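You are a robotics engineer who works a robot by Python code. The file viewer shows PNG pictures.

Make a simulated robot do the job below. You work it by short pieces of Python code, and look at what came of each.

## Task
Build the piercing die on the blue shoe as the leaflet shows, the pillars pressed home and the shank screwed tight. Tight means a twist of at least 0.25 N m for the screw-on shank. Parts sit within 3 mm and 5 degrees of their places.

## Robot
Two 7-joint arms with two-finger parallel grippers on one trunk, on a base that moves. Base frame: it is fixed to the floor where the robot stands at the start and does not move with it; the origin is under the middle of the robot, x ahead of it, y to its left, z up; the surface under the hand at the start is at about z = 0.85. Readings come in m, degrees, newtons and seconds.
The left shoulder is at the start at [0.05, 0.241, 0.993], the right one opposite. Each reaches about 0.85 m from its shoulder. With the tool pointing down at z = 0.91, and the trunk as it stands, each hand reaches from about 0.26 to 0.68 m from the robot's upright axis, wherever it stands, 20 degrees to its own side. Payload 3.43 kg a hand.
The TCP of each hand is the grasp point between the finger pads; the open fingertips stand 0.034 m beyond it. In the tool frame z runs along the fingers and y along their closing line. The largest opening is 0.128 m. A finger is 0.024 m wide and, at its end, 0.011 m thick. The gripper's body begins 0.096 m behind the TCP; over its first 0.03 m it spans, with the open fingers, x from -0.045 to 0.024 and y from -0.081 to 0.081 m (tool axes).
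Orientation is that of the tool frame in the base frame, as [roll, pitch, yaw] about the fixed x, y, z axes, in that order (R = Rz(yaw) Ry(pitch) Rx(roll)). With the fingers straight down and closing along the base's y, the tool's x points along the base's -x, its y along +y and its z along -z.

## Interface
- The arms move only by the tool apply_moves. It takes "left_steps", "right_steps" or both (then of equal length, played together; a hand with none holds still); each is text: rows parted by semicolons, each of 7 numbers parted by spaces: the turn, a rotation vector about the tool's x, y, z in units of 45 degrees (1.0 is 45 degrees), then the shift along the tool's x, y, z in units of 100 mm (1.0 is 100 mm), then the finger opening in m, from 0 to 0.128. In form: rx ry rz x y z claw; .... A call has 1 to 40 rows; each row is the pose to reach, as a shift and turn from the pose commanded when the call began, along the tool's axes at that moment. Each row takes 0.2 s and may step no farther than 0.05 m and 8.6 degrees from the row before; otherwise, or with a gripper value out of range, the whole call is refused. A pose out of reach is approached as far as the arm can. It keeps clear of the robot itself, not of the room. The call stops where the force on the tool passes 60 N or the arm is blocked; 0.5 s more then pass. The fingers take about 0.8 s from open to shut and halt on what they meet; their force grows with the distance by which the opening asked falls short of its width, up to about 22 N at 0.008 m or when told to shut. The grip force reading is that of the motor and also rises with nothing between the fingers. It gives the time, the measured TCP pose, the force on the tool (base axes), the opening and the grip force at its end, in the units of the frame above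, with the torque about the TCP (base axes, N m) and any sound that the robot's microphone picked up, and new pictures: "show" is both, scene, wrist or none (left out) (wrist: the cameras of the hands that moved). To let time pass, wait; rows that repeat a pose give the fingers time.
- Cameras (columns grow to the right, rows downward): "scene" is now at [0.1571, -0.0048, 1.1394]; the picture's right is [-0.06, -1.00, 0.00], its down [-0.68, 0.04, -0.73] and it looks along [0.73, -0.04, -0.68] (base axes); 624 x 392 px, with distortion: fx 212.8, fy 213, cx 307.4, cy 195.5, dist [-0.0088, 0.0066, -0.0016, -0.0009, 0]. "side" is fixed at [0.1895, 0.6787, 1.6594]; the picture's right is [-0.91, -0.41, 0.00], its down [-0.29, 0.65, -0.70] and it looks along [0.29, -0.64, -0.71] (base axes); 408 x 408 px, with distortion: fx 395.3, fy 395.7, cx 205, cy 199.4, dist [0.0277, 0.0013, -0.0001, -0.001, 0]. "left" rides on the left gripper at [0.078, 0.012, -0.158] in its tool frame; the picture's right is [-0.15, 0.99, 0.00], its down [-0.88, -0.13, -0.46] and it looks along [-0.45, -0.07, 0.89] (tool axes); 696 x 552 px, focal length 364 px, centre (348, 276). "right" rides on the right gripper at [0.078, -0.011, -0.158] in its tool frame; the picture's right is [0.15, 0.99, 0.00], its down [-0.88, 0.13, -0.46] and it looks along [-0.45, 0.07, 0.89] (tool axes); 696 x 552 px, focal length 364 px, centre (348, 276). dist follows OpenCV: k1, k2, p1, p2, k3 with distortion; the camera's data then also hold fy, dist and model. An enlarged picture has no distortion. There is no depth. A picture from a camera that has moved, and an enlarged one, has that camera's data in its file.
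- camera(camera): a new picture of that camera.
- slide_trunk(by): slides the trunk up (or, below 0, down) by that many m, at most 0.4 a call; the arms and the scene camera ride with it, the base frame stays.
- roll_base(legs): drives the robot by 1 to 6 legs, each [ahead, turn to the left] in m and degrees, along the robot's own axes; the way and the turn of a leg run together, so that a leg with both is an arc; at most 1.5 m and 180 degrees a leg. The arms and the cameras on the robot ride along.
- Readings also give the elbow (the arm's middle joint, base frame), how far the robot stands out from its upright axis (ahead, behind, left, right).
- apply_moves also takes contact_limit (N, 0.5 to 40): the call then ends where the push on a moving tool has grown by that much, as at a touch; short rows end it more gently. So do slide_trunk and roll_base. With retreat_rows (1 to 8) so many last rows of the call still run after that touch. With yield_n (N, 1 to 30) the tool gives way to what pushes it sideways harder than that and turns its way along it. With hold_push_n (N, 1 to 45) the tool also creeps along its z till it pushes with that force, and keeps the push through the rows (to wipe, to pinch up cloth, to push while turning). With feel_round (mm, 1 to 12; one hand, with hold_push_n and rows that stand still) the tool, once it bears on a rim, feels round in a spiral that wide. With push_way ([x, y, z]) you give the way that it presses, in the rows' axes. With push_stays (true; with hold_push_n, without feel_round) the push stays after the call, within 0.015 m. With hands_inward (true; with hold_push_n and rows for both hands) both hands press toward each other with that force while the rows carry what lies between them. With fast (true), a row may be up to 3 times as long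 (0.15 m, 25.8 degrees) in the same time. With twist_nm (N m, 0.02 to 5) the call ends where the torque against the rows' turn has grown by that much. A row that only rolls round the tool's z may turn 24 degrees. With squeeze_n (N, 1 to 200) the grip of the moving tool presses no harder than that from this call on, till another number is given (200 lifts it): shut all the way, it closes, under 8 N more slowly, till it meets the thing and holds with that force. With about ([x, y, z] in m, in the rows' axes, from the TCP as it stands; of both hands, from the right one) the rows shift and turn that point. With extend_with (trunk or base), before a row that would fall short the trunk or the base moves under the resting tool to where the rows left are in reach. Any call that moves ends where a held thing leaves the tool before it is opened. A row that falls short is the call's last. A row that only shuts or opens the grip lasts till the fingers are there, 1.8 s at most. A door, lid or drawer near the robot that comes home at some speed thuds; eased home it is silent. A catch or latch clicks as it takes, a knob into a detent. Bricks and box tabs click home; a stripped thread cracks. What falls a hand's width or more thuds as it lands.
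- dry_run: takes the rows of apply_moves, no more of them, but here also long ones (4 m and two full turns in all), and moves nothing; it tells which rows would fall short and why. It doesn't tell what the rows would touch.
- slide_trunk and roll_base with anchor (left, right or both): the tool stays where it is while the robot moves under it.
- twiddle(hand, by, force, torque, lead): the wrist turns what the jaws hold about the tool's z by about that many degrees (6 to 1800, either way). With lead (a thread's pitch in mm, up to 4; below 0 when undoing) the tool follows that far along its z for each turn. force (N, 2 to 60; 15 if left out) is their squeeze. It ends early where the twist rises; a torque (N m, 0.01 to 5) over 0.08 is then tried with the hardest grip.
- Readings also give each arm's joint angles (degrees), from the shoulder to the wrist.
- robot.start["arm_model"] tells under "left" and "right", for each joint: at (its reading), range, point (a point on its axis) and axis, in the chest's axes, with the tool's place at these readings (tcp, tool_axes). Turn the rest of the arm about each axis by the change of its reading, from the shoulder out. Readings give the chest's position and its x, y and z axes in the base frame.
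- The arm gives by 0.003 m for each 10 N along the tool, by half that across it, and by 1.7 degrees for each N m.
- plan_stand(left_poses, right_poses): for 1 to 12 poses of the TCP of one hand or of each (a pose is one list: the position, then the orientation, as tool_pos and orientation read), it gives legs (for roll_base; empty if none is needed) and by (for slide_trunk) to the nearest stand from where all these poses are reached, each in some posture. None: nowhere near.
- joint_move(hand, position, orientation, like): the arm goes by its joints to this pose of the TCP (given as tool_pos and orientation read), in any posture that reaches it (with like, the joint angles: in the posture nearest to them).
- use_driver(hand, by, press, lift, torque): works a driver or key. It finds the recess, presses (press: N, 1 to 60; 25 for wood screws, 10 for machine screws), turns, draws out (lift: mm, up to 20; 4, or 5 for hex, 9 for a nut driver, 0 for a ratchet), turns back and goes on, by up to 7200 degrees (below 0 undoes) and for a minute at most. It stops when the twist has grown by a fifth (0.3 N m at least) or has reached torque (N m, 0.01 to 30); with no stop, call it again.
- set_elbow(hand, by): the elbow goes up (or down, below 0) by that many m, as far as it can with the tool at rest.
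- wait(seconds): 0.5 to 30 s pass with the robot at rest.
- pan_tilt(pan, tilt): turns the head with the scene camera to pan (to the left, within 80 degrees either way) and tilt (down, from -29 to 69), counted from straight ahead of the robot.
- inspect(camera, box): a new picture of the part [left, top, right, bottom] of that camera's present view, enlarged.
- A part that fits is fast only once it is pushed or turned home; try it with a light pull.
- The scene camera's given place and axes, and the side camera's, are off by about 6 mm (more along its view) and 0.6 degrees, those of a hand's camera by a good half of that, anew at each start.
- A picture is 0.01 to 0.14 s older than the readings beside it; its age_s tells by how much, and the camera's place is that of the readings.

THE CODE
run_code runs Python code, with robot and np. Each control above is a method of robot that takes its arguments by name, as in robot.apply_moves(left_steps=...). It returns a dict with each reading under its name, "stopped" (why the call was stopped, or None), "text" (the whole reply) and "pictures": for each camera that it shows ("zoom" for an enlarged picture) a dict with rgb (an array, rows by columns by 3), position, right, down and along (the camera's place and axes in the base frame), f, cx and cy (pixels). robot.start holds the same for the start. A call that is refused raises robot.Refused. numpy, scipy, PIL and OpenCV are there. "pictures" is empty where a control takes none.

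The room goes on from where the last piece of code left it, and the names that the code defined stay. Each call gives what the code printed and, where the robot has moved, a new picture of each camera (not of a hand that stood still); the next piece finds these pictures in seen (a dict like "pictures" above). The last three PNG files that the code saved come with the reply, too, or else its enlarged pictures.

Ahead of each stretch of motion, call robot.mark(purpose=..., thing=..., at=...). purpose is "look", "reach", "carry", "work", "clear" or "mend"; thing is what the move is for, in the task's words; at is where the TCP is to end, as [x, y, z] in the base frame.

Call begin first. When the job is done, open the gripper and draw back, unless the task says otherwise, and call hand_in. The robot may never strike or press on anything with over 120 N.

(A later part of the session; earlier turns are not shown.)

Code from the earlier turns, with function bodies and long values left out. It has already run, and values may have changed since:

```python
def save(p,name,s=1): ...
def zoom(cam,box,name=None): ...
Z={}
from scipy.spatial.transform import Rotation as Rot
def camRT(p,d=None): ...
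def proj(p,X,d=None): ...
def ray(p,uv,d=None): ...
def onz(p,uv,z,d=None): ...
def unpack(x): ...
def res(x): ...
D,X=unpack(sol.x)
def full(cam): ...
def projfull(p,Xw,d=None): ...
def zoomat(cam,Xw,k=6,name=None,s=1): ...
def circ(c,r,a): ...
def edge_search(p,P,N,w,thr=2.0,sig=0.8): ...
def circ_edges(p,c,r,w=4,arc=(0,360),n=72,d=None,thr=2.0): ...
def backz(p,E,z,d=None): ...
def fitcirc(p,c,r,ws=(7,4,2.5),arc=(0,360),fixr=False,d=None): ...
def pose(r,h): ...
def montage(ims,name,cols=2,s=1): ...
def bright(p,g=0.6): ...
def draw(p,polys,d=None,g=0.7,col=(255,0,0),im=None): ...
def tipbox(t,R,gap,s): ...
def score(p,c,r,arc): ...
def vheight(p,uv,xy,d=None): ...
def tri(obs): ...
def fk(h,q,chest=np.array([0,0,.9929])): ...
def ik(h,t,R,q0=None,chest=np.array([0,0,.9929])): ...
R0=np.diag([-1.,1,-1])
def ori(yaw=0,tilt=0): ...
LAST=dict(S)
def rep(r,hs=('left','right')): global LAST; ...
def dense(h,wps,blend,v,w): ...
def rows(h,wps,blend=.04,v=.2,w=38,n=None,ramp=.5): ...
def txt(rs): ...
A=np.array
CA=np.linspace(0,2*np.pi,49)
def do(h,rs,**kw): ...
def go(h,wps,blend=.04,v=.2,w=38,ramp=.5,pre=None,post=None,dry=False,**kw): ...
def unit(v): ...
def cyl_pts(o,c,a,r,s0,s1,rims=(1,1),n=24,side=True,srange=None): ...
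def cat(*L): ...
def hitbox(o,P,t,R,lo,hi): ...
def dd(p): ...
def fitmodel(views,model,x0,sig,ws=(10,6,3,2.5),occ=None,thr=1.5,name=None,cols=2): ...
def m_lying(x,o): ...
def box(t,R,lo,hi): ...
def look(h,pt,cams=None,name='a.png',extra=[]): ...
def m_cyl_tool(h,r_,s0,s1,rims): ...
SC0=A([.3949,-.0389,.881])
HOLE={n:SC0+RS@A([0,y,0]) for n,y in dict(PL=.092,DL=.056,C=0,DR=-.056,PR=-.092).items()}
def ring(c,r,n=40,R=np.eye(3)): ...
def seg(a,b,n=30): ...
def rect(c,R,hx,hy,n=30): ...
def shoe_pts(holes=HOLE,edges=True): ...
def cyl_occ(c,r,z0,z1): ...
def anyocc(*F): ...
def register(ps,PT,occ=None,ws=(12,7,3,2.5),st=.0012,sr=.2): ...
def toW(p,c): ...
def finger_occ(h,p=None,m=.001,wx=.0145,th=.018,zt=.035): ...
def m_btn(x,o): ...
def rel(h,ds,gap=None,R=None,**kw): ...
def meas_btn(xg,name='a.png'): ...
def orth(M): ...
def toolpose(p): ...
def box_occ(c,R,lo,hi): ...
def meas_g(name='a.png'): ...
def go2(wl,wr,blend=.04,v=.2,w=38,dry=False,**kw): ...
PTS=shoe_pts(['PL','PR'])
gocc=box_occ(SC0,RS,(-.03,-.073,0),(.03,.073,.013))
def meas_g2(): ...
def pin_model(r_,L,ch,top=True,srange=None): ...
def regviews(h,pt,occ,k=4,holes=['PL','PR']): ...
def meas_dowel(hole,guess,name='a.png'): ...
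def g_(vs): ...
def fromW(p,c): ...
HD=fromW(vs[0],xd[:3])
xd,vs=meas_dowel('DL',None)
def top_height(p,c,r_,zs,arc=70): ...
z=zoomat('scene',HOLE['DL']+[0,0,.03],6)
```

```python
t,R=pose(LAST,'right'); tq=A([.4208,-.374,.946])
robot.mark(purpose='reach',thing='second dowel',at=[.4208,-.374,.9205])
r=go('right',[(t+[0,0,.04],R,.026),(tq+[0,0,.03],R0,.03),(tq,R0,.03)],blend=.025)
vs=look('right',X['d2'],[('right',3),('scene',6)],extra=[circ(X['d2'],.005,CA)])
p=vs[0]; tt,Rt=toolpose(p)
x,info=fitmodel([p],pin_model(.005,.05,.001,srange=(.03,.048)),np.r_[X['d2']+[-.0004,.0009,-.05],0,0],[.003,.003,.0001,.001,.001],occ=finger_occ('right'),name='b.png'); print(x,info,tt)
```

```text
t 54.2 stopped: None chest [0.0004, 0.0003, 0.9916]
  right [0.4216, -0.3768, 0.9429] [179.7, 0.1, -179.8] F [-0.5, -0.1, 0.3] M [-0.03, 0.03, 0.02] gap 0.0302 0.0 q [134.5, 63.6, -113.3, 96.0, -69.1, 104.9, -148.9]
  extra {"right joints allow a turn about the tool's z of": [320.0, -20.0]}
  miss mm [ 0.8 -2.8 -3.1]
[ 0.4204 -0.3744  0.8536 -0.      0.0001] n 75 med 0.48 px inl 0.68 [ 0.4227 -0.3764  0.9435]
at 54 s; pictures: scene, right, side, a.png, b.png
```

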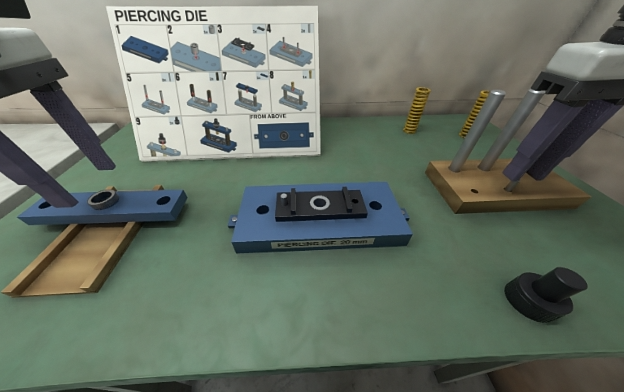

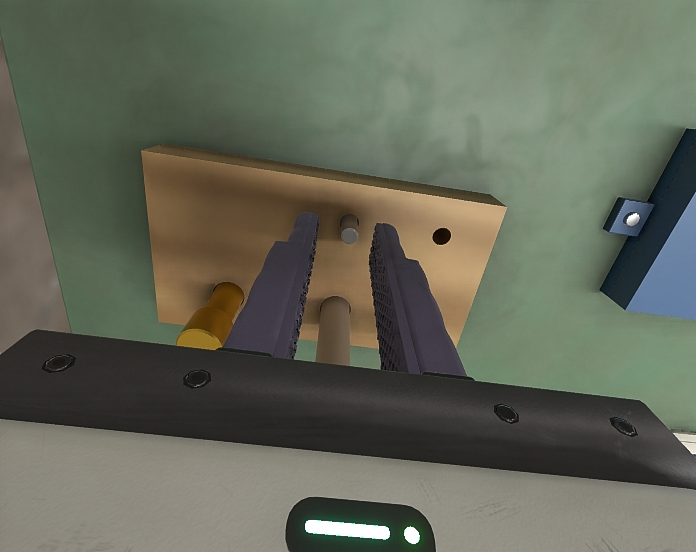

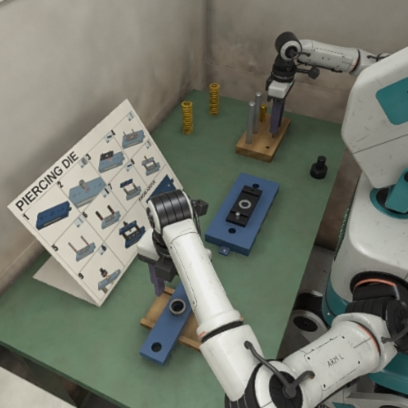

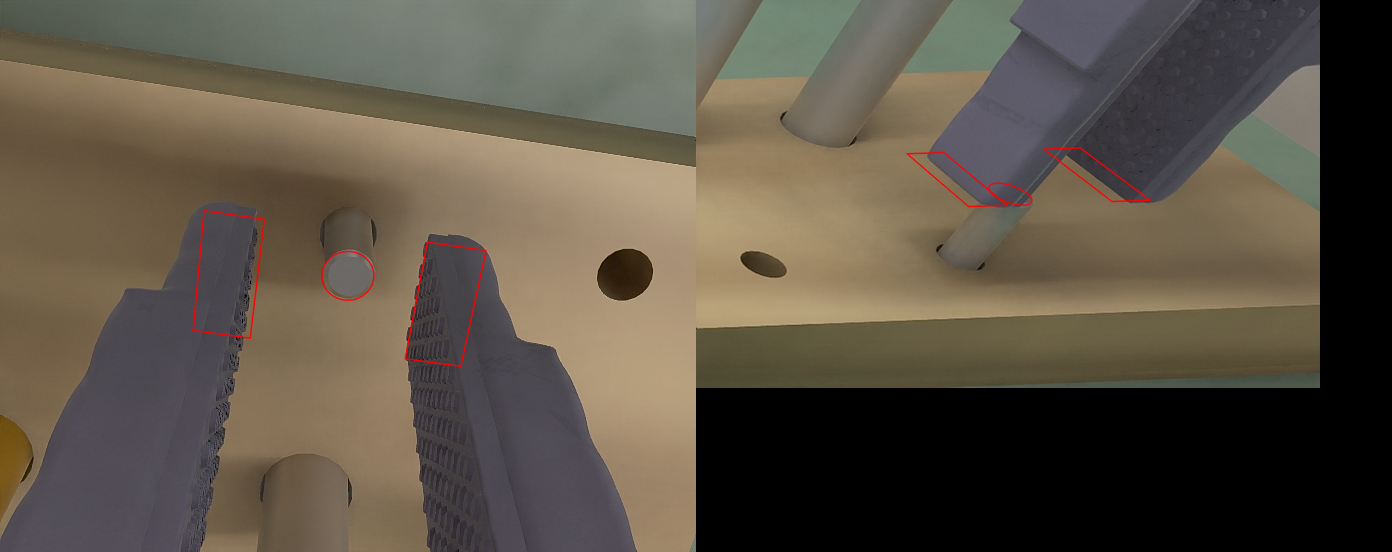

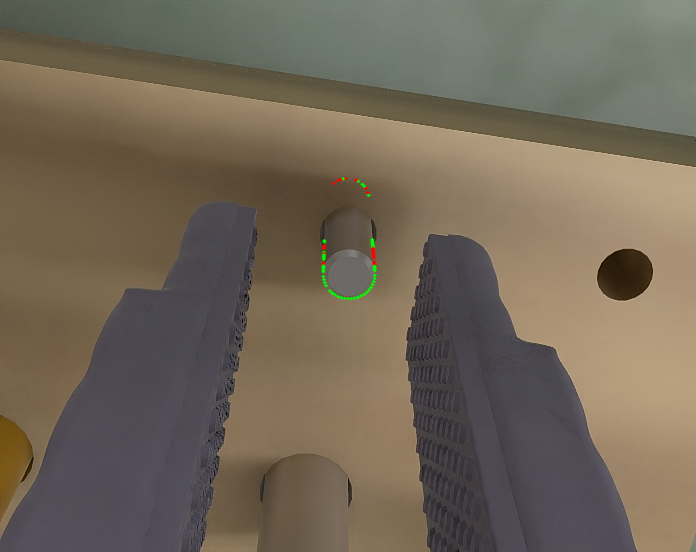

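```python
dv=A([x[0]+.0017-tt[0],x[1]+.0011-tt[1],.9205-tt[2]])
r=rel('right',dv,gap=.022,R=R0,v=.05,ramp=.3)
r=do('right',[np.r_[np.zeros(6),.0]],squeeze_n=7)
if .007<r['right_finger_gap']<.012:
    t,R=pose(LAST,'right'); tq=A([HOLE['DR'][0]+.0005,HOLE['DR'][1]+.0005,.9665])
    robot.mark(purpose='carry',thing='second dowel',at=[float(tq[0]),float(tq[1]),.938])
    r=go('right',[(t+[0,0,.068],R),(tq+[0,0,.022],R0),(tq,R0)],v=.14,blend=[.03,.018],squeeze_n=14)
    xg=meas_g2()
    xd,vs=meas_dowel('DR',None)
```

```text
t 55.3 stopped: None chest [0.0003, 0.0002, 0.9916]
  right [0.421, -0.3741, 0.9204] [-179.8, -0.2, 179.8] F [-0.6, -0.3, 0.6] M [0.02, 0.0, -0.01] gap 0.0219 0.0 q [132.4, 64.7, -113.8, 99.0, -70.6, 102.4, -147.1]
  extra {"right joints allow a turn about the tool's z of": [320.0, -20.0]}
  miss mm [-0.  -0.4  0.5]
t 56.8 stopped: None chest [0.0004, 0.0003, 0.9916]
  right [0.4211, -0.3741, 0.9202] [-179.9, -0.2, 179.7] F [0.0, 0.5, -0.1] M [0.01, -0.01, -0.03] gap 0.0091 10.7 q [132.3, 64.7, -113.8, 99.0, -70.6, 102.4, -147.1]
  extra {'left_mean force': [-0.07, -0.06, -0.12], 'right_mean force': [0.08, 0.03, 0.04], "right joints allow a turn about the tool's z of": [320.0, -20.0]}
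  miss mm [ 0.1  0.  -0.2]
t 60.4 stopped: None chest [0.0003, 0.0003, 0.9921]
  right [0.3929, -0.0914, 0.9659] [-179.9, 0.0, -179.9] F [-0.3, -0.3, 0.4] M [0.03, 0.04, 0.02] gap 0.009 15.3 q [133.6, 26.3, -105.5, 98.1, -51.1, 90.7, -113.5]
  extra {"right joints allow a turn about the tool's z of": [310.0, -70.0]}
  miss mm [-2.4  3.  -0.6]
reg s [-0.19 -0.53  0.43] [-0.06  0.01 -0.02] n 177 med 0.14 inl 0.99
reg d [-0.48  0.06  1.15] [-0.    0.04  0.03] n 204 med 0.17 inl 1.00
guide plate [ 0.201  -0.2624 11.8994] -0.0744676791138581 n 563 med 0.25 px inl 0.87
reg r [ 0.57 -0.22  0.08] [0.04 0.06 0.07] n 170 med 0.22 inl 0.99
reg s [-0.13 -0.23  0.38] [-0.02  0.01  0.  ] n 217 med 0.21 inl 0.99
reg d [-0.12 -0.08  1.2 ] [-0.02  0.02 -0.01] n 180 med 0.16 inl 1.00
tip [-1.5837  2.3987 20.0308] [0.3391 0.0166] n 133 med 0.17 px inl 0.95
at 60 s; pictures: scene, right, side, a.png
```

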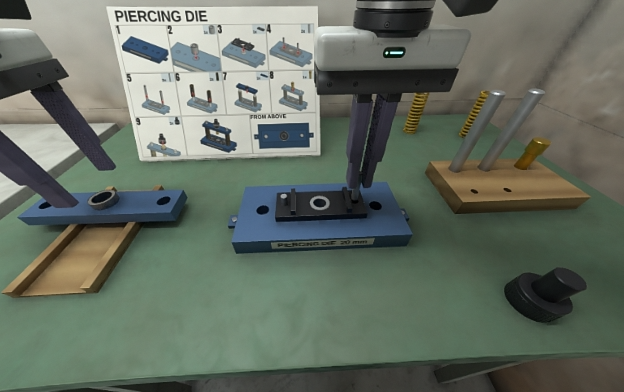

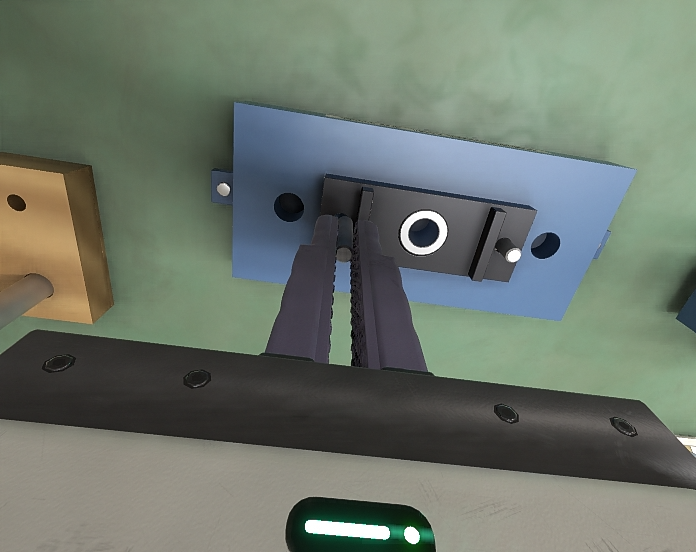

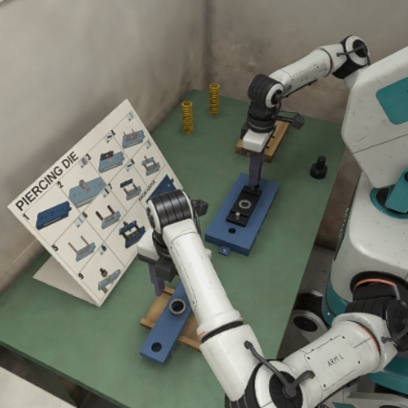

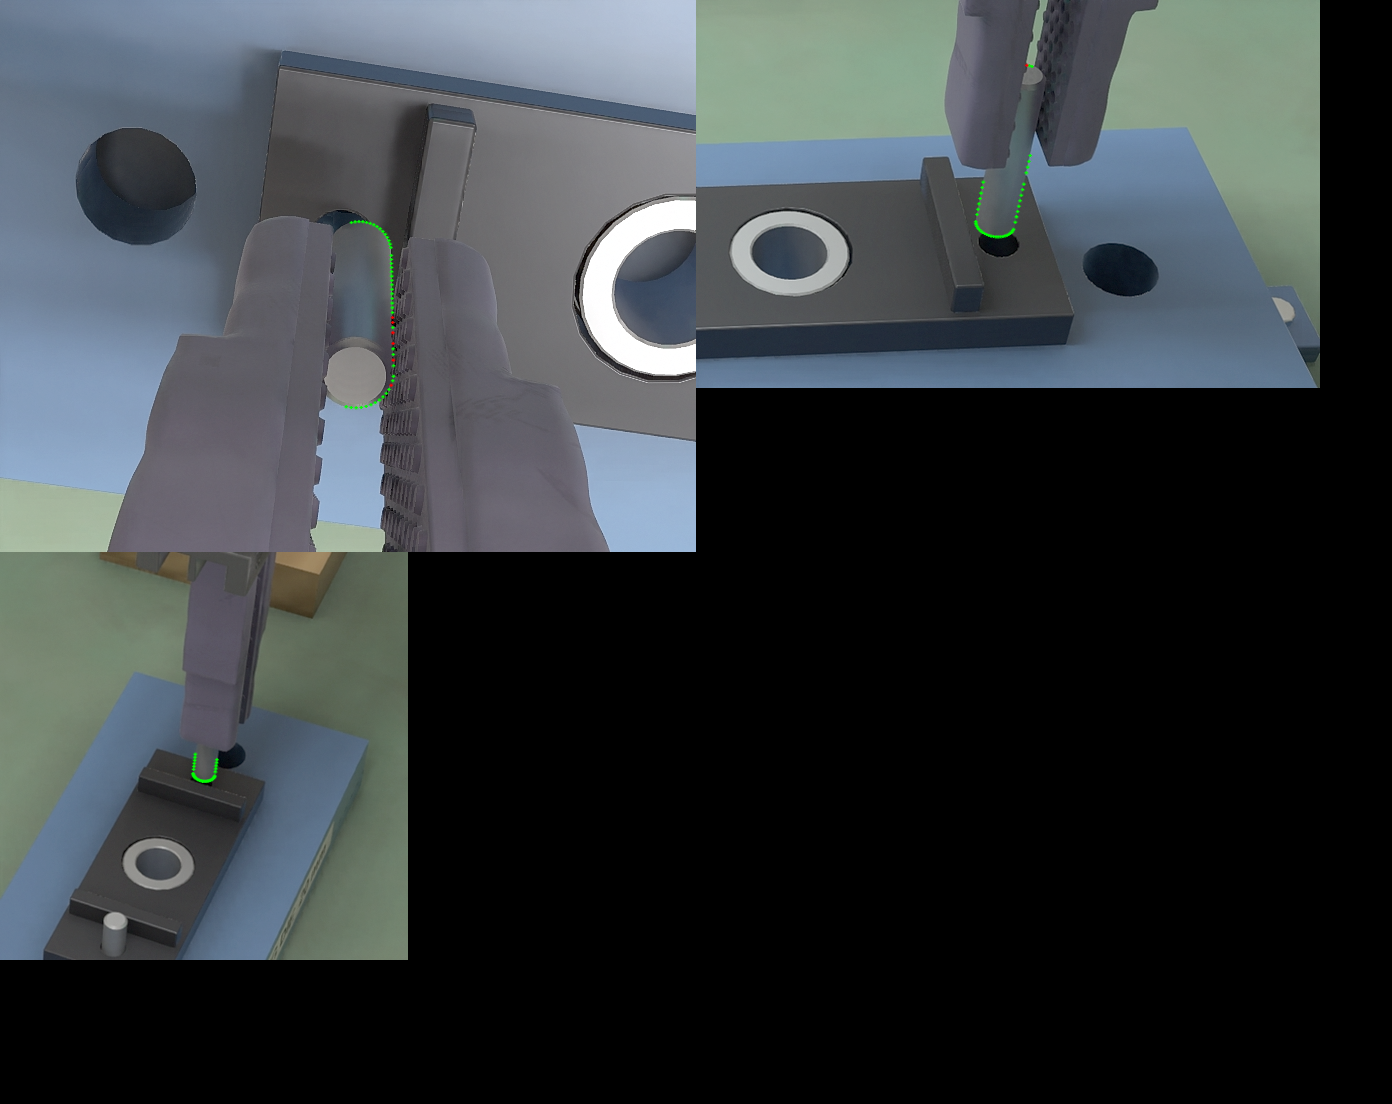

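```python
r=rel('right',[[.00163,-.00252,-.004],[.00163,-.00252,-.0308]],v=.011,ramp=.3,blend=.002,contact_limit=4)
xd,vs=meas_dowel('DR',None)
```

```text
t 63.9 stopped: None chest [0.0003, 0.0003, 0.9922]
  right [0.3948, -0.0944, 0.9352] [180.0, -0.1, -179.9] F [-0.5, 0.0, 1.9] M [0.08, 0.01, 0.04] gap 0.009 15.1 q [130.8, 27.4, -106.7, 101.6, -54.1, 87.3, -112.3]
  extra {"right joints allow a turn about the tool's z of": [310.0, -70.0]}
  miss mm [ 0.3 -0.5  0.1]
reg r [0.48 1.18 0.37] [-0.04  0.14  0.07] n 154 med 0.25 inl 0.98
reg s [ 0.09 -0.26  0.23] [-0.03 -0.02  0.01] n 188 med 0.22 inl 0.99
reg d [-0.07 -0.09  1.31] [-0.02  0.01 -0.05] n 164 med 0.18 inl 1.00
tip [ -2.32     0.6142 -12.1446] [1.0024 4.1925] n 67 med 0.44 px inl 0.72
at 64 s; pictures: scene, right, side, a.png
```

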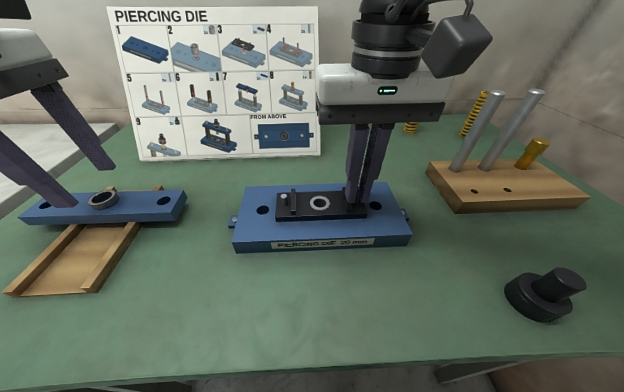

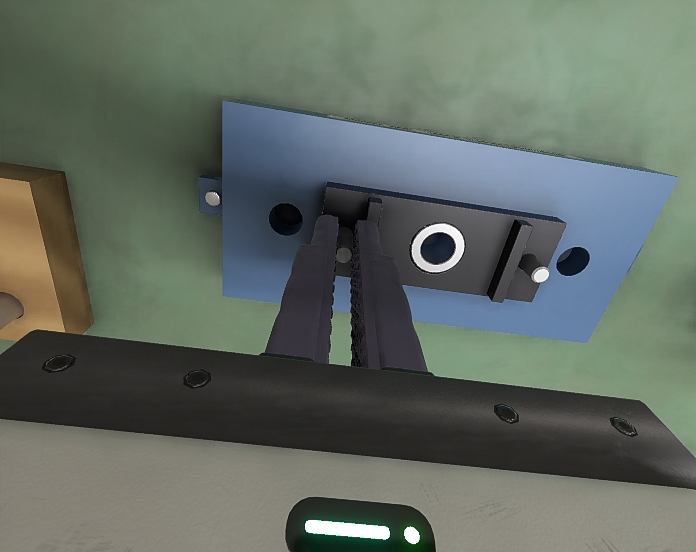

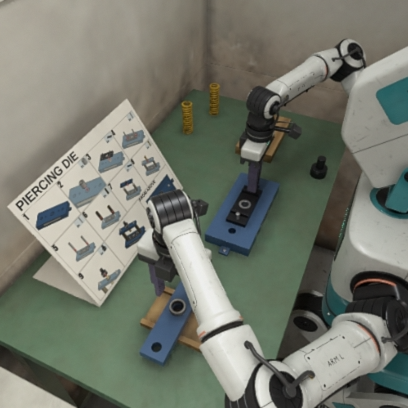

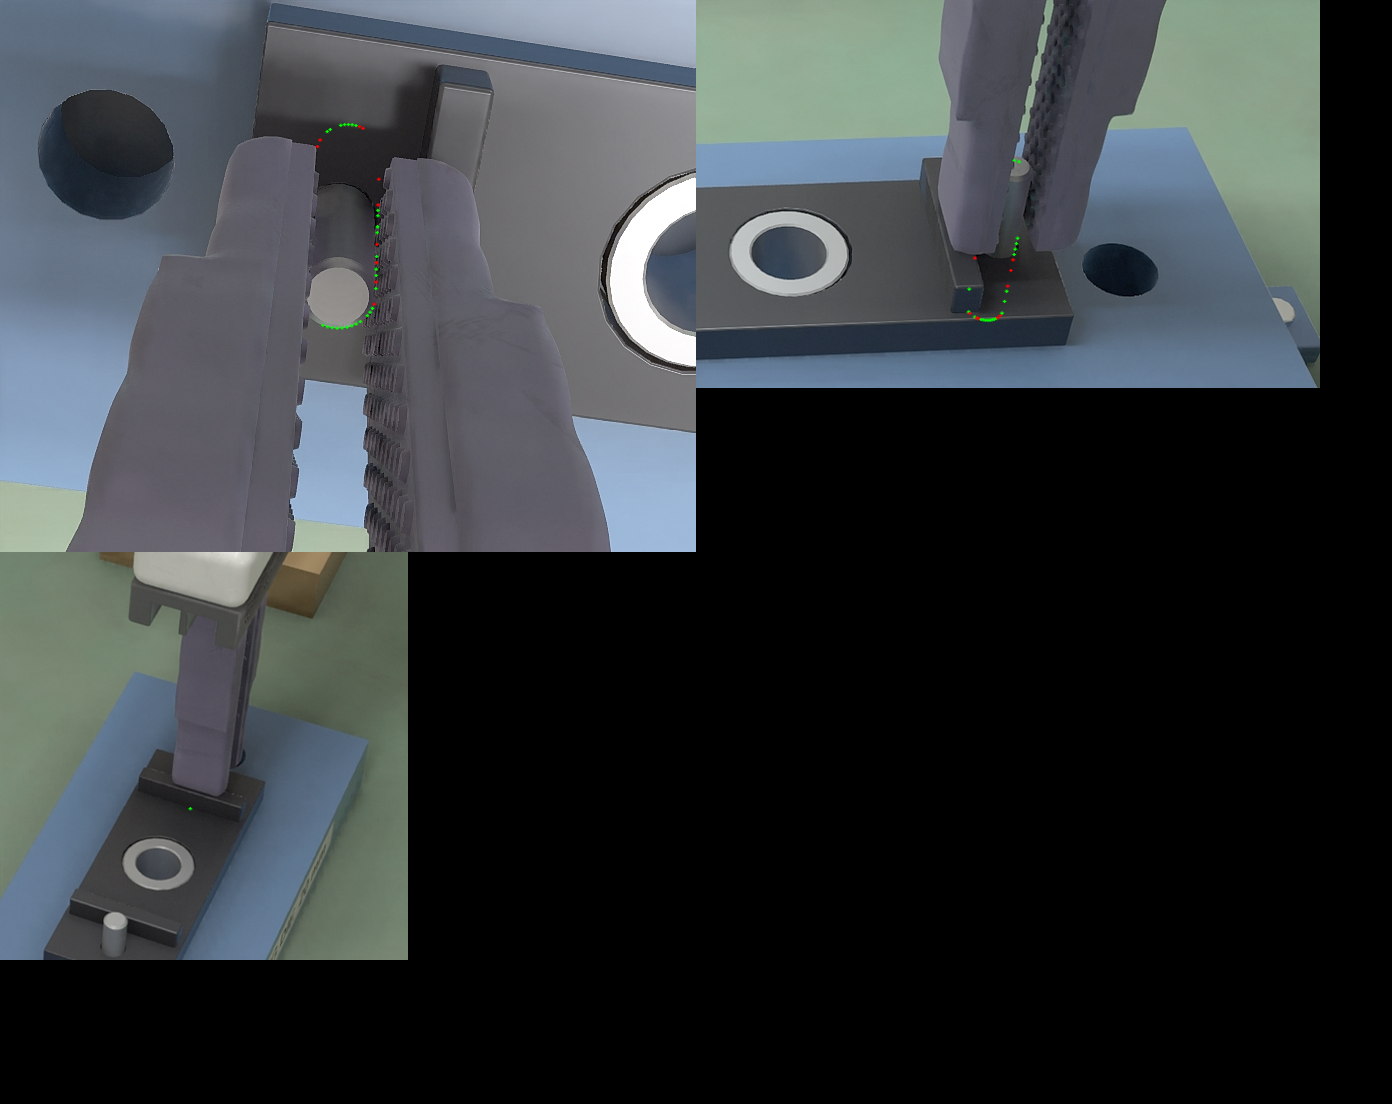

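```python
robot.mark(purpose='clear',thing='second dowel',at=LAST['right_tool_pos'])
r=do('right',[np.r_[0,0,0,0,0,-.012,0.],np.r_[0,0,0,0,0,-.012,.026]])
z=zoomat('scene',HOLE['DR']+[0,0,.03],6); register([z],PTS,gocc)
hh=top_height(z,HOLE['DR'],.005,np.arange(.024,.045,.0002)); print(hh)
save(draw(z,[circ(HOLE['DR']+[0,0,.029],.005,CA)],z['d']),'b.png')
if abs(hh[0]-29)<1:
    t,R=pose(LAST,'right'); tq=A([.446,-.3115,.948])
    robot.mark(purpose='reach',thing='first pillar',at=[.486,-.313,.933])
    r=go('right',[(t+[0,0,.035],R,.028),(tq+[-.025,0,.005],R0,.04),(tq,R0,.04)],blend=.022)
    vs=look('right',X['p1b']+[0,0,.03],[('right',2.5),('scene',2.5),('side',4)],extra=[circ(X['p1b'],.01,CA),circ(X['p1'],.01,CA)])
    p=vs[0]; tt,Rt=toolpose(p)
    def m_stand(r_,z1): return lambda x,o: cyl_pts(o,x[:3],Rot.from_euler('xy',x[3:5]).as_matrix()[:,2],r_,0,z1,(1,0))
    x,info=fitmodel([p],m_stand(.01,.06),np.r_[X['p1b'],0,0],[.003,.003,.0001,.003,.003],occ=finger_occ('right'),name='c.png'); print(x,info,tt)
```

```text
t 64.7 stopped: None chest [0.0004, 0.0003, 0.9921]
  right [0.3967, -0.0952, 0.9368] [180.0, 0.0, -179.9] F [0.2, -0.3, 0.2] M [0.0, 0.0, -0.02] gap 0.0259 0.1 q [130.9, 27.4, -106.6, 101.5, -54.1, 87.4, -112.3]
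  extra {"right joints allow a turn about the tool's z of": [310.0, -70.0]}
  miss mm [ 1.9 -0.8  0.4]
reg s [ 0.07  0.03 -0.12] [ 0.02 -0.03 -0.02] n 63 med 0.22 inl 1.00
(np.float64(29.2), np.float64(40.7))
t 67.2 stopped: None chest [0.0004, 0.0003, 0.9916]
  right [0.4452, -0.3109, 0.9492] [180.0, 0.1, -179.9] F [-0.5, -0.1, -0.2] M [-0.02, 0.0, 0.0] gap 0.0378 0.1 q [131.9, 53.3, -112.1, 94.0, -65.0, 100.8, -142.0]
  extra {"right joints allow a turn about the tool's z of": [320.0, -30.0]}
  miss mm [-0.8  0.6  1.2]
[ 0.4836 -0.3135  0.8812  0.0003  0.0006] n 66 med 0.49 px inl 0.62 [ 0.4464 -0.3104  0.9481]
at 67 s; pictures: scene, right, side, b.png, a.png, c.png
```

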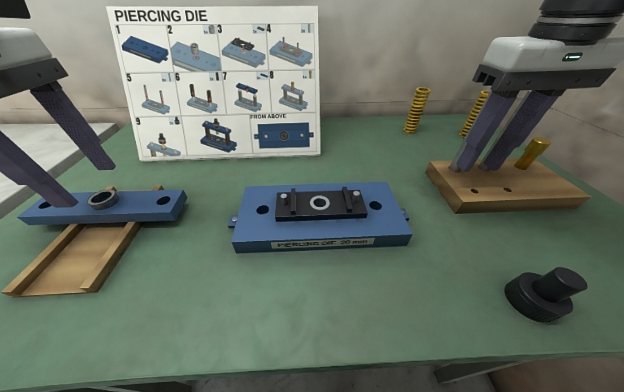

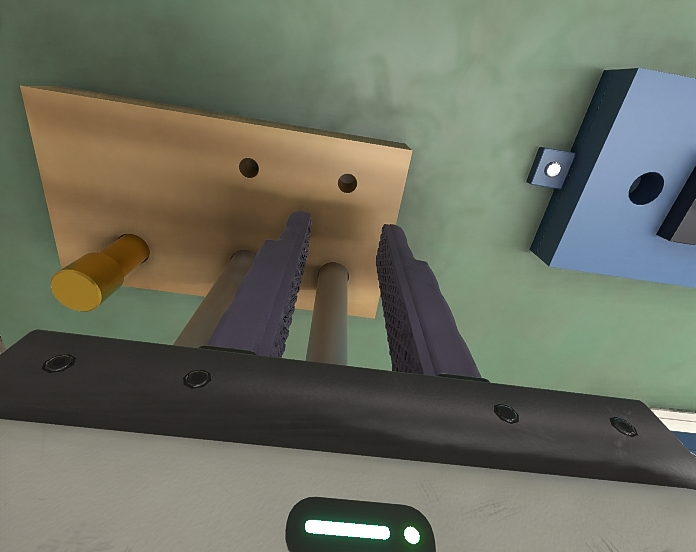

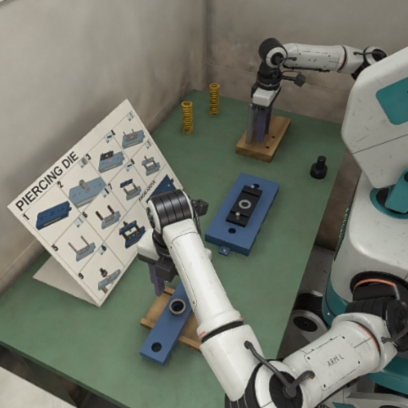

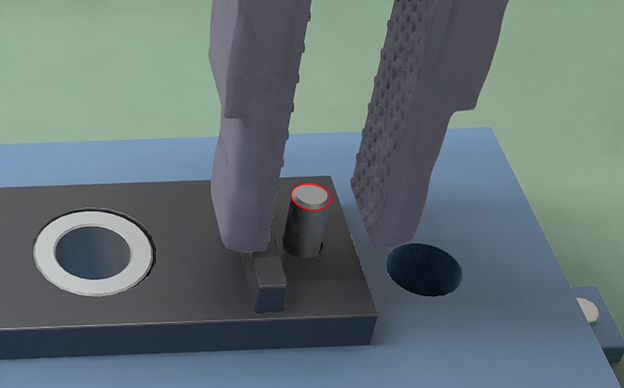

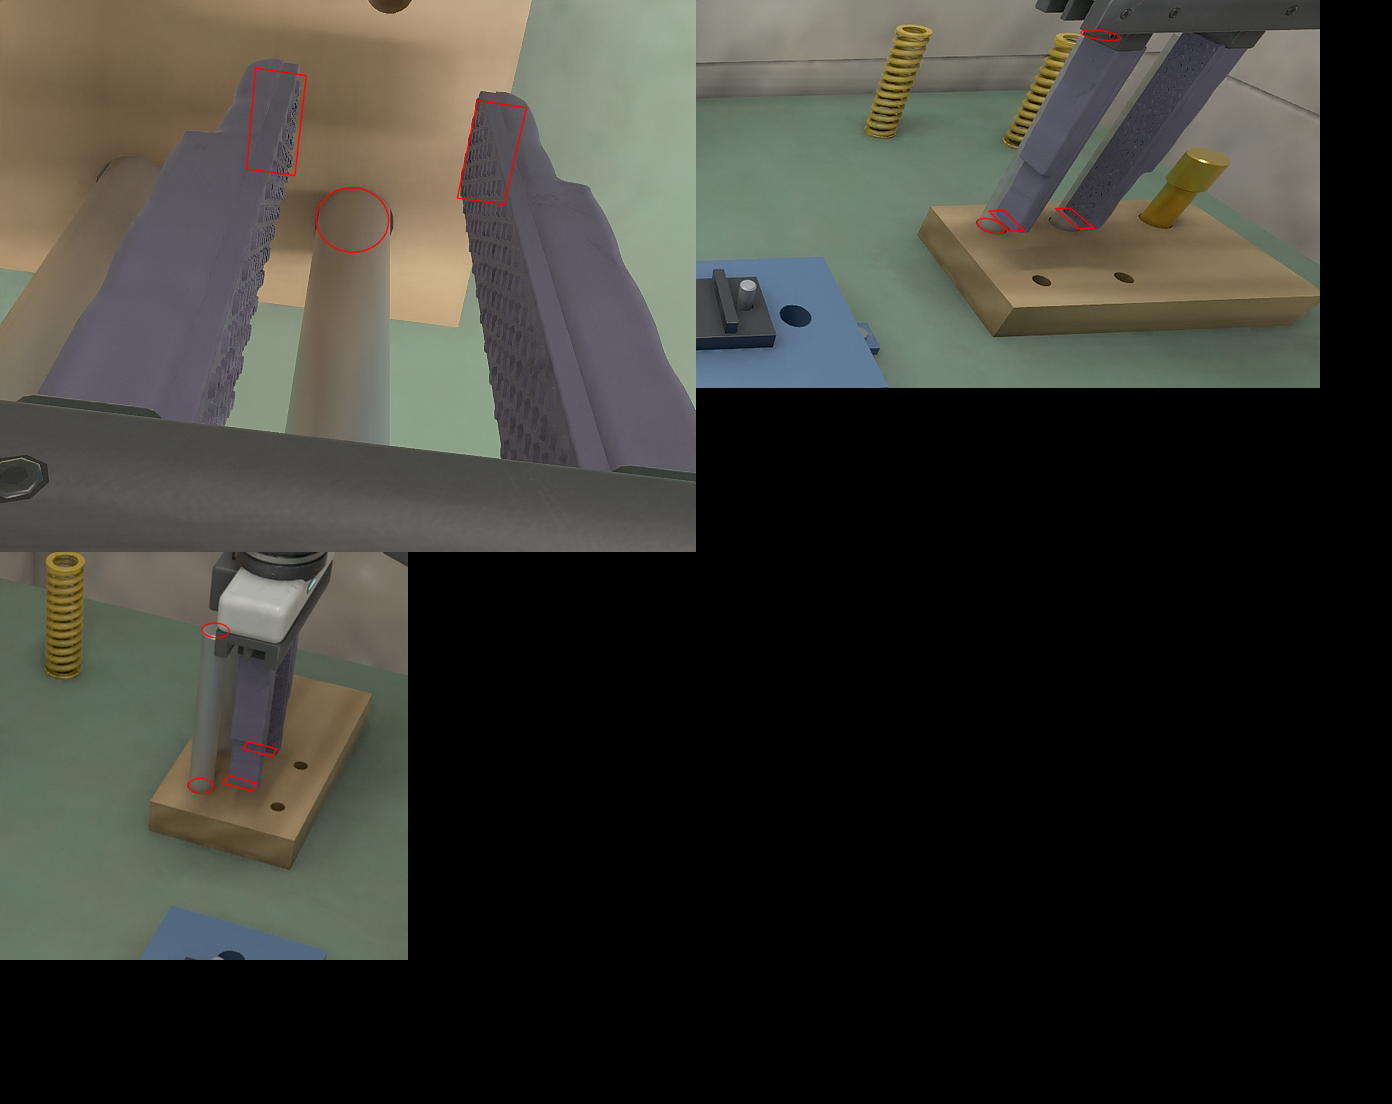

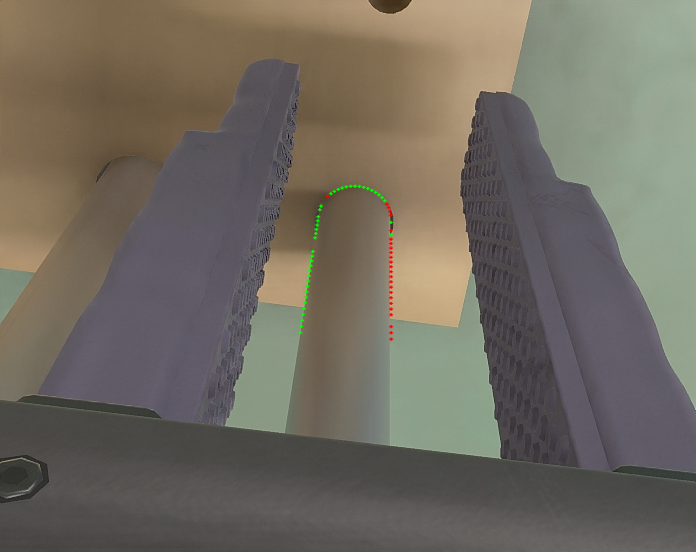

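```python
dv=A([x[0]+.0032-tt[0],x[1]+.0009-tt[1],.9335-tt[2]]); print(dv)
r=rel('right',dv,gap=.034,R=R0,v=.06,ramp=.3)
r=do('right',[np.r_[np.zeros(6),.0]],squeeze_n=7)
vs=look('right',X['p1b']+[0,0,.06],[('right',2.5),('scene',2.2),('side',4)])
```

```text
[ 0.0404 -0.0022 -0.0146]
t 68.8 stopped: None chest [0.0006, -0.0001, 0.9913]
  right [0.4833, -0.3138, 0.9341] [180.0, -0.1, -179.9] F [1.1, 0.4, 0.1] M [0.0, -0.01, -0.02] gap 0.035 0.0 q [128.2, 48.4, -114.0, 85.1, -66.0, 98.0, -147.1]
  extra {"right joints allow a turn about the tool's z of": [320.0, -20.0]}
  miss mm [-2.3 -0.7 -0.5]
t 70.4 stopped: None chest [0.0006, -0.0001, 0.9913]
  right [0.4833, -0.3133, 0.9343] [179.8, 0.0, 179.6] F [0.4, -0.4, -0.2] M [-0.01, -0.01, 0.04] gap 0.02 6.3 q [128.2, 48.4, -113.9, 85.2, -65.9, 97.9, -146.6]
  extra {'left_mean force': [0.12, -0.16, 0.08], 'right_mean force': [-0.07, 0.32, 0.11], "right joints allow a turn about the tool's z of": [320.0, -20.0]}
  miss mm [0.  0.5 0.2]
at 70 s; pictures: scene, right, side, a.png
```

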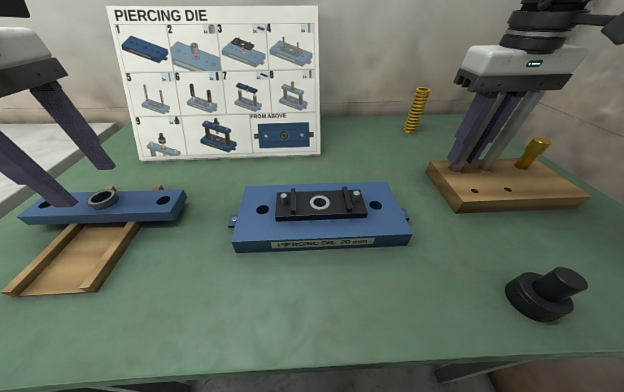

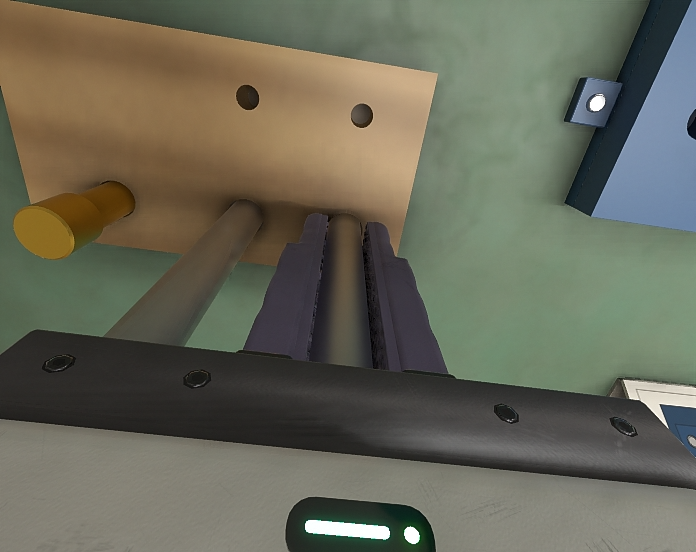

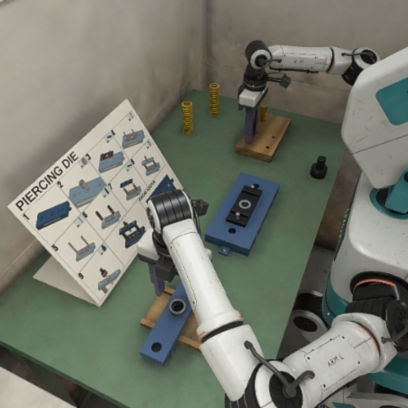

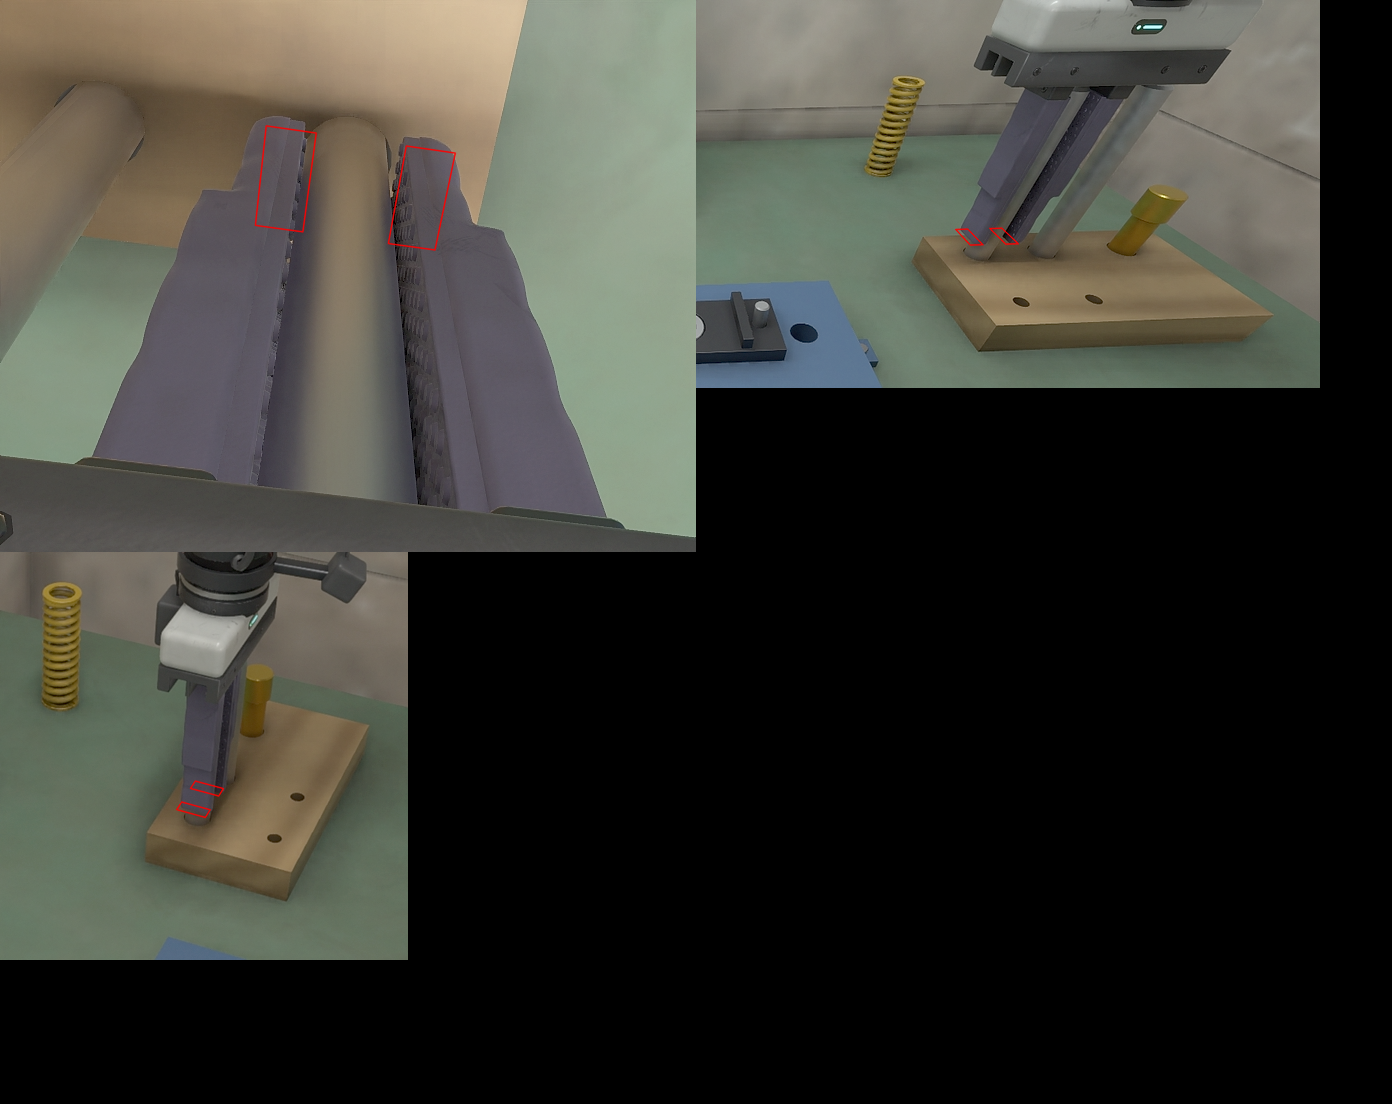

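```python
tt,Rt=toolpose(vs[0]); HP=Rt.T@(A([.4838,-.3137,.854])-tt); print(HP)
t,R=pose(LAST,'right'); tq=A([HOLE['PL'][0]+.0005,HOLE['PL'][1]-.0005,.971])
robot.mark(purpose='carry',thing='first pillar',at=[float(tq[0]),float(tq[1]),.955])
r=go('right',[(t+[0,0,.076],R),(tq+[0,0,.039],R0),(tq,R0)],v=.14,blend=[.03,.018],squeeze_n=200)
def meas_pillar(hole,name='a.png',zmin=None):
    occ=anyocc(gocc,finger_occ('right',wx=.018,th=.022,zt=.038),cyl_occ(HOLE[hole],.013,.885,.93))
    vs=regviews('right',HOLE[hole]+[0,0,.03],occ,3.5)
    tt,Rt=toolpose(vs[0]); guess=toW(vs[0],tt+Rt@HP)
    fo=finger_occ('right',vs[0],-.0005,.013,.012,.035)
    x,info=fitmodel(vs,pin_model(.00995,.17,.002,top=False,srange=(.003,.06)),np.r_[guess,0,0],[.003]*3+[.01]*2,occ=anyocc(fo,lambda o,P:P[:,2]<.8812),ws=(10,6,3,2),name=name)
    print('tip',(x[:3]-HOLE[hole])*1000,np.degrees(x[3:]),info,'guess',(guess-HOLE[hole])*1000); return x,vs
xp,vs=meas_pillar('PL')
```

```text
[ 0.0003 -0.      0.0804]
t 74.7 stopped: None chest [-0.0002, 0.0005, 0.992]
  right [0.3965, 0.0518, 0.9699] [180.0, -0.2, -179.8] F [-0.3, -0.4, -4.6] M [0.0, 0.03, 0.02] gap 0.0199 21.7 q [130.7, 1.4, -102.0, 77.4, -47.9, 90.2, -108.5]
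  extra {"right joints allow a turn about the tool's z of": [210.0, -70.0]}
  miss mm [ 0.9 -0.8 -1.1]
reg r [-0.06  1.06  0.82] [ 0.02 -0.   -0.02] n 101 med 0.15 inl 0.97
reg s [ 0.05 -0.14  0.43] [ 0.01 -0.03 -0.02] n 154 med 0.14 inl 0.99
reg d [-0.16  0.15  1.03] [-0.    0.02 -0.03] n 150 med 0.21 inl 0.95
tip [ 1.2322 -2.7593  9.1128] [ 0.3267 -0.9705] n 166 med 0.17 px inl 0.96 guess [ 1.7007 -1.5278  7.9659]
at 75 s; pictures: scene, right, side, a.png
```

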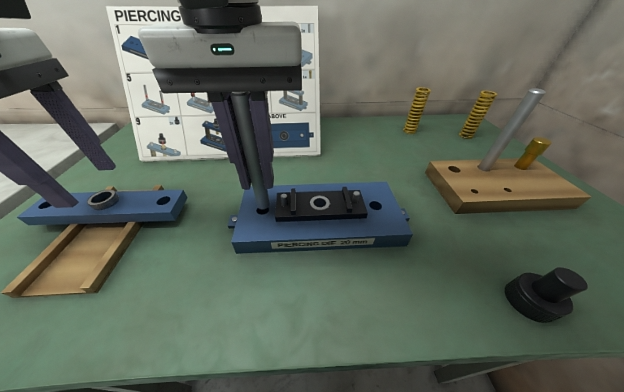

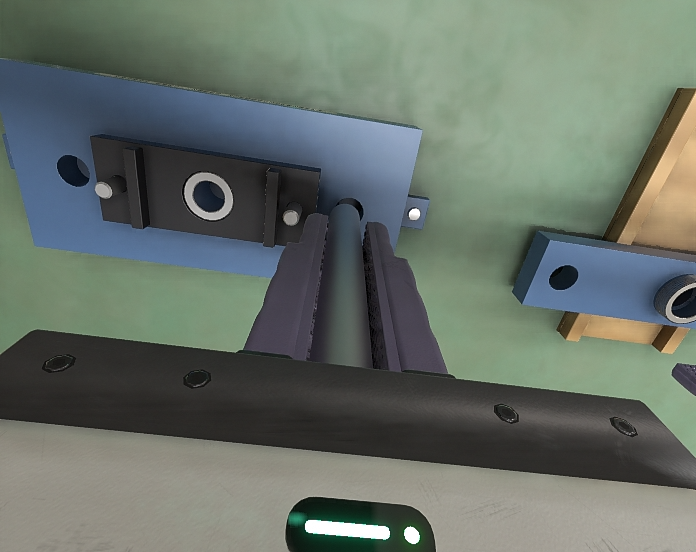

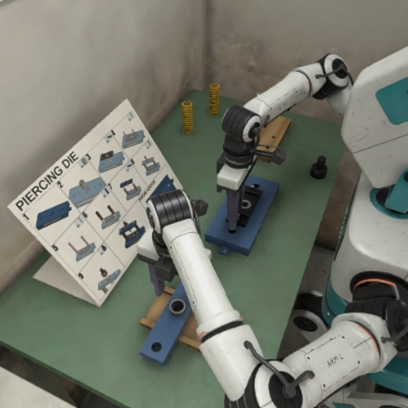

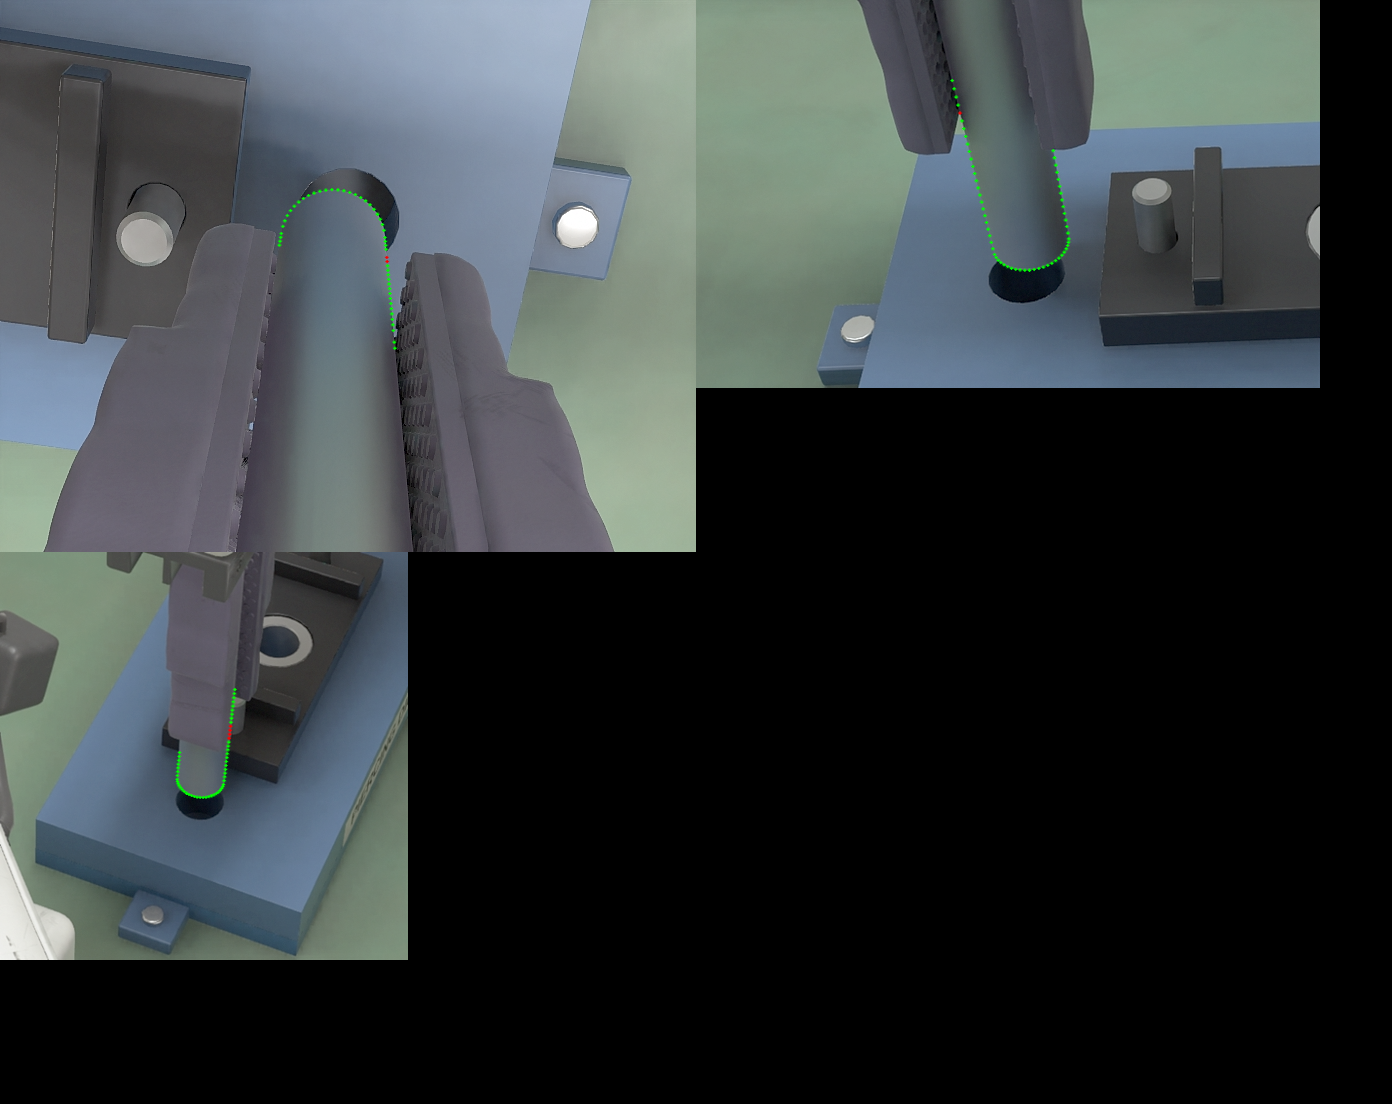

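```python
def m_lean(r_,s0,s1): return lambda x,o: cyl_pts(o,x[:3],Rot.from_euler('xy',x[3:5]).as_matrix()[:,2],r_,0,1,(0,0),n=50,srange=(s0,s1))
for n,s1 in (('p1b',.10),('p2b',.135)):
    x,info=fitmodel([Z['d_block'],Z['s_block']],m_lean(.00995,.004,s1),np.r_[X[n],0,0],[.003,.003,.00001,.02,.02],ws=(4,2.5,2)); print(n,x[:3],np.degrees(x[3:]),info)
z2=zoomat('scene',HOLE['PL']+[0,0,.11],3); z2['d']=vs[1]['d']
fo=finger_occ('right',vs[0],.0,.0155,.014,.036)
x,info=fitmodel(vs+[z2],pin_model(.00995,.17,.002,top=False,srange=(.003,.06)),xp,[.003]*3+[.02]*2,occ=fo,ws=(3,2,2)); print((x[:3]-HOLE['PL'])*1000,np.degrees(x[3:]),info)
def m_long(x,o):
    a=Rot.from_euler('xy',x[3:5]).as_matrix()[:,2]
    P,T=cyl_pts(o,x[:3],a,.00995,.002,.168,(1,0),n=30,srange=(.003,.025))
    if o[2]>1.5: return P,T
    P2,T2=cyl_pts(o,x[:3],a,.00995,.002,.168,(0,0),n=50,srange=(.025,.15)); k=P2[:,1]>x[1]
    return np.r_[P,P2[k]],np.r_[T,T2[k]]
xl,info=fitmodel(vs+[z2],m_long,xp,[.003]*3+[.02]*2,ws=(4,3,2,2),name='a.png'); print((xl[:3]-HOLE['PL'])*1000,np.degrees(xl[3:]),info)
print(Rot.from_matrix(toolpose(vs[0])[1]@R0.T).as_rotvec(degrees=True),Rot.from_matrix(Rt@R0.T).as_rotvec(degrees=True))
```

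```text
p1b [ 0.4844 -0.3145  0.8812] [-0.0769 -0.0028] n 169 med 0.09 px inl 0.99
p2b [ 0.4843 -0.3746  0.8813] [0.0049 0.1251] n 172 med 0.19 px inl 0.96
[ 1.2516 -2.7481  9.1402] [ 0.3849 -1.115 ] n 219 med 0.17 px inl 0.96
[ 1.1725 -2.7882  9.0857] [ 0.1353 -0.2784] n 465 med 0.16 px inl 0.98
[0.0213 0.293  0.0833] [ 0.1163  0.112  -0.4167]
at 75 s; pictures: a.png
```

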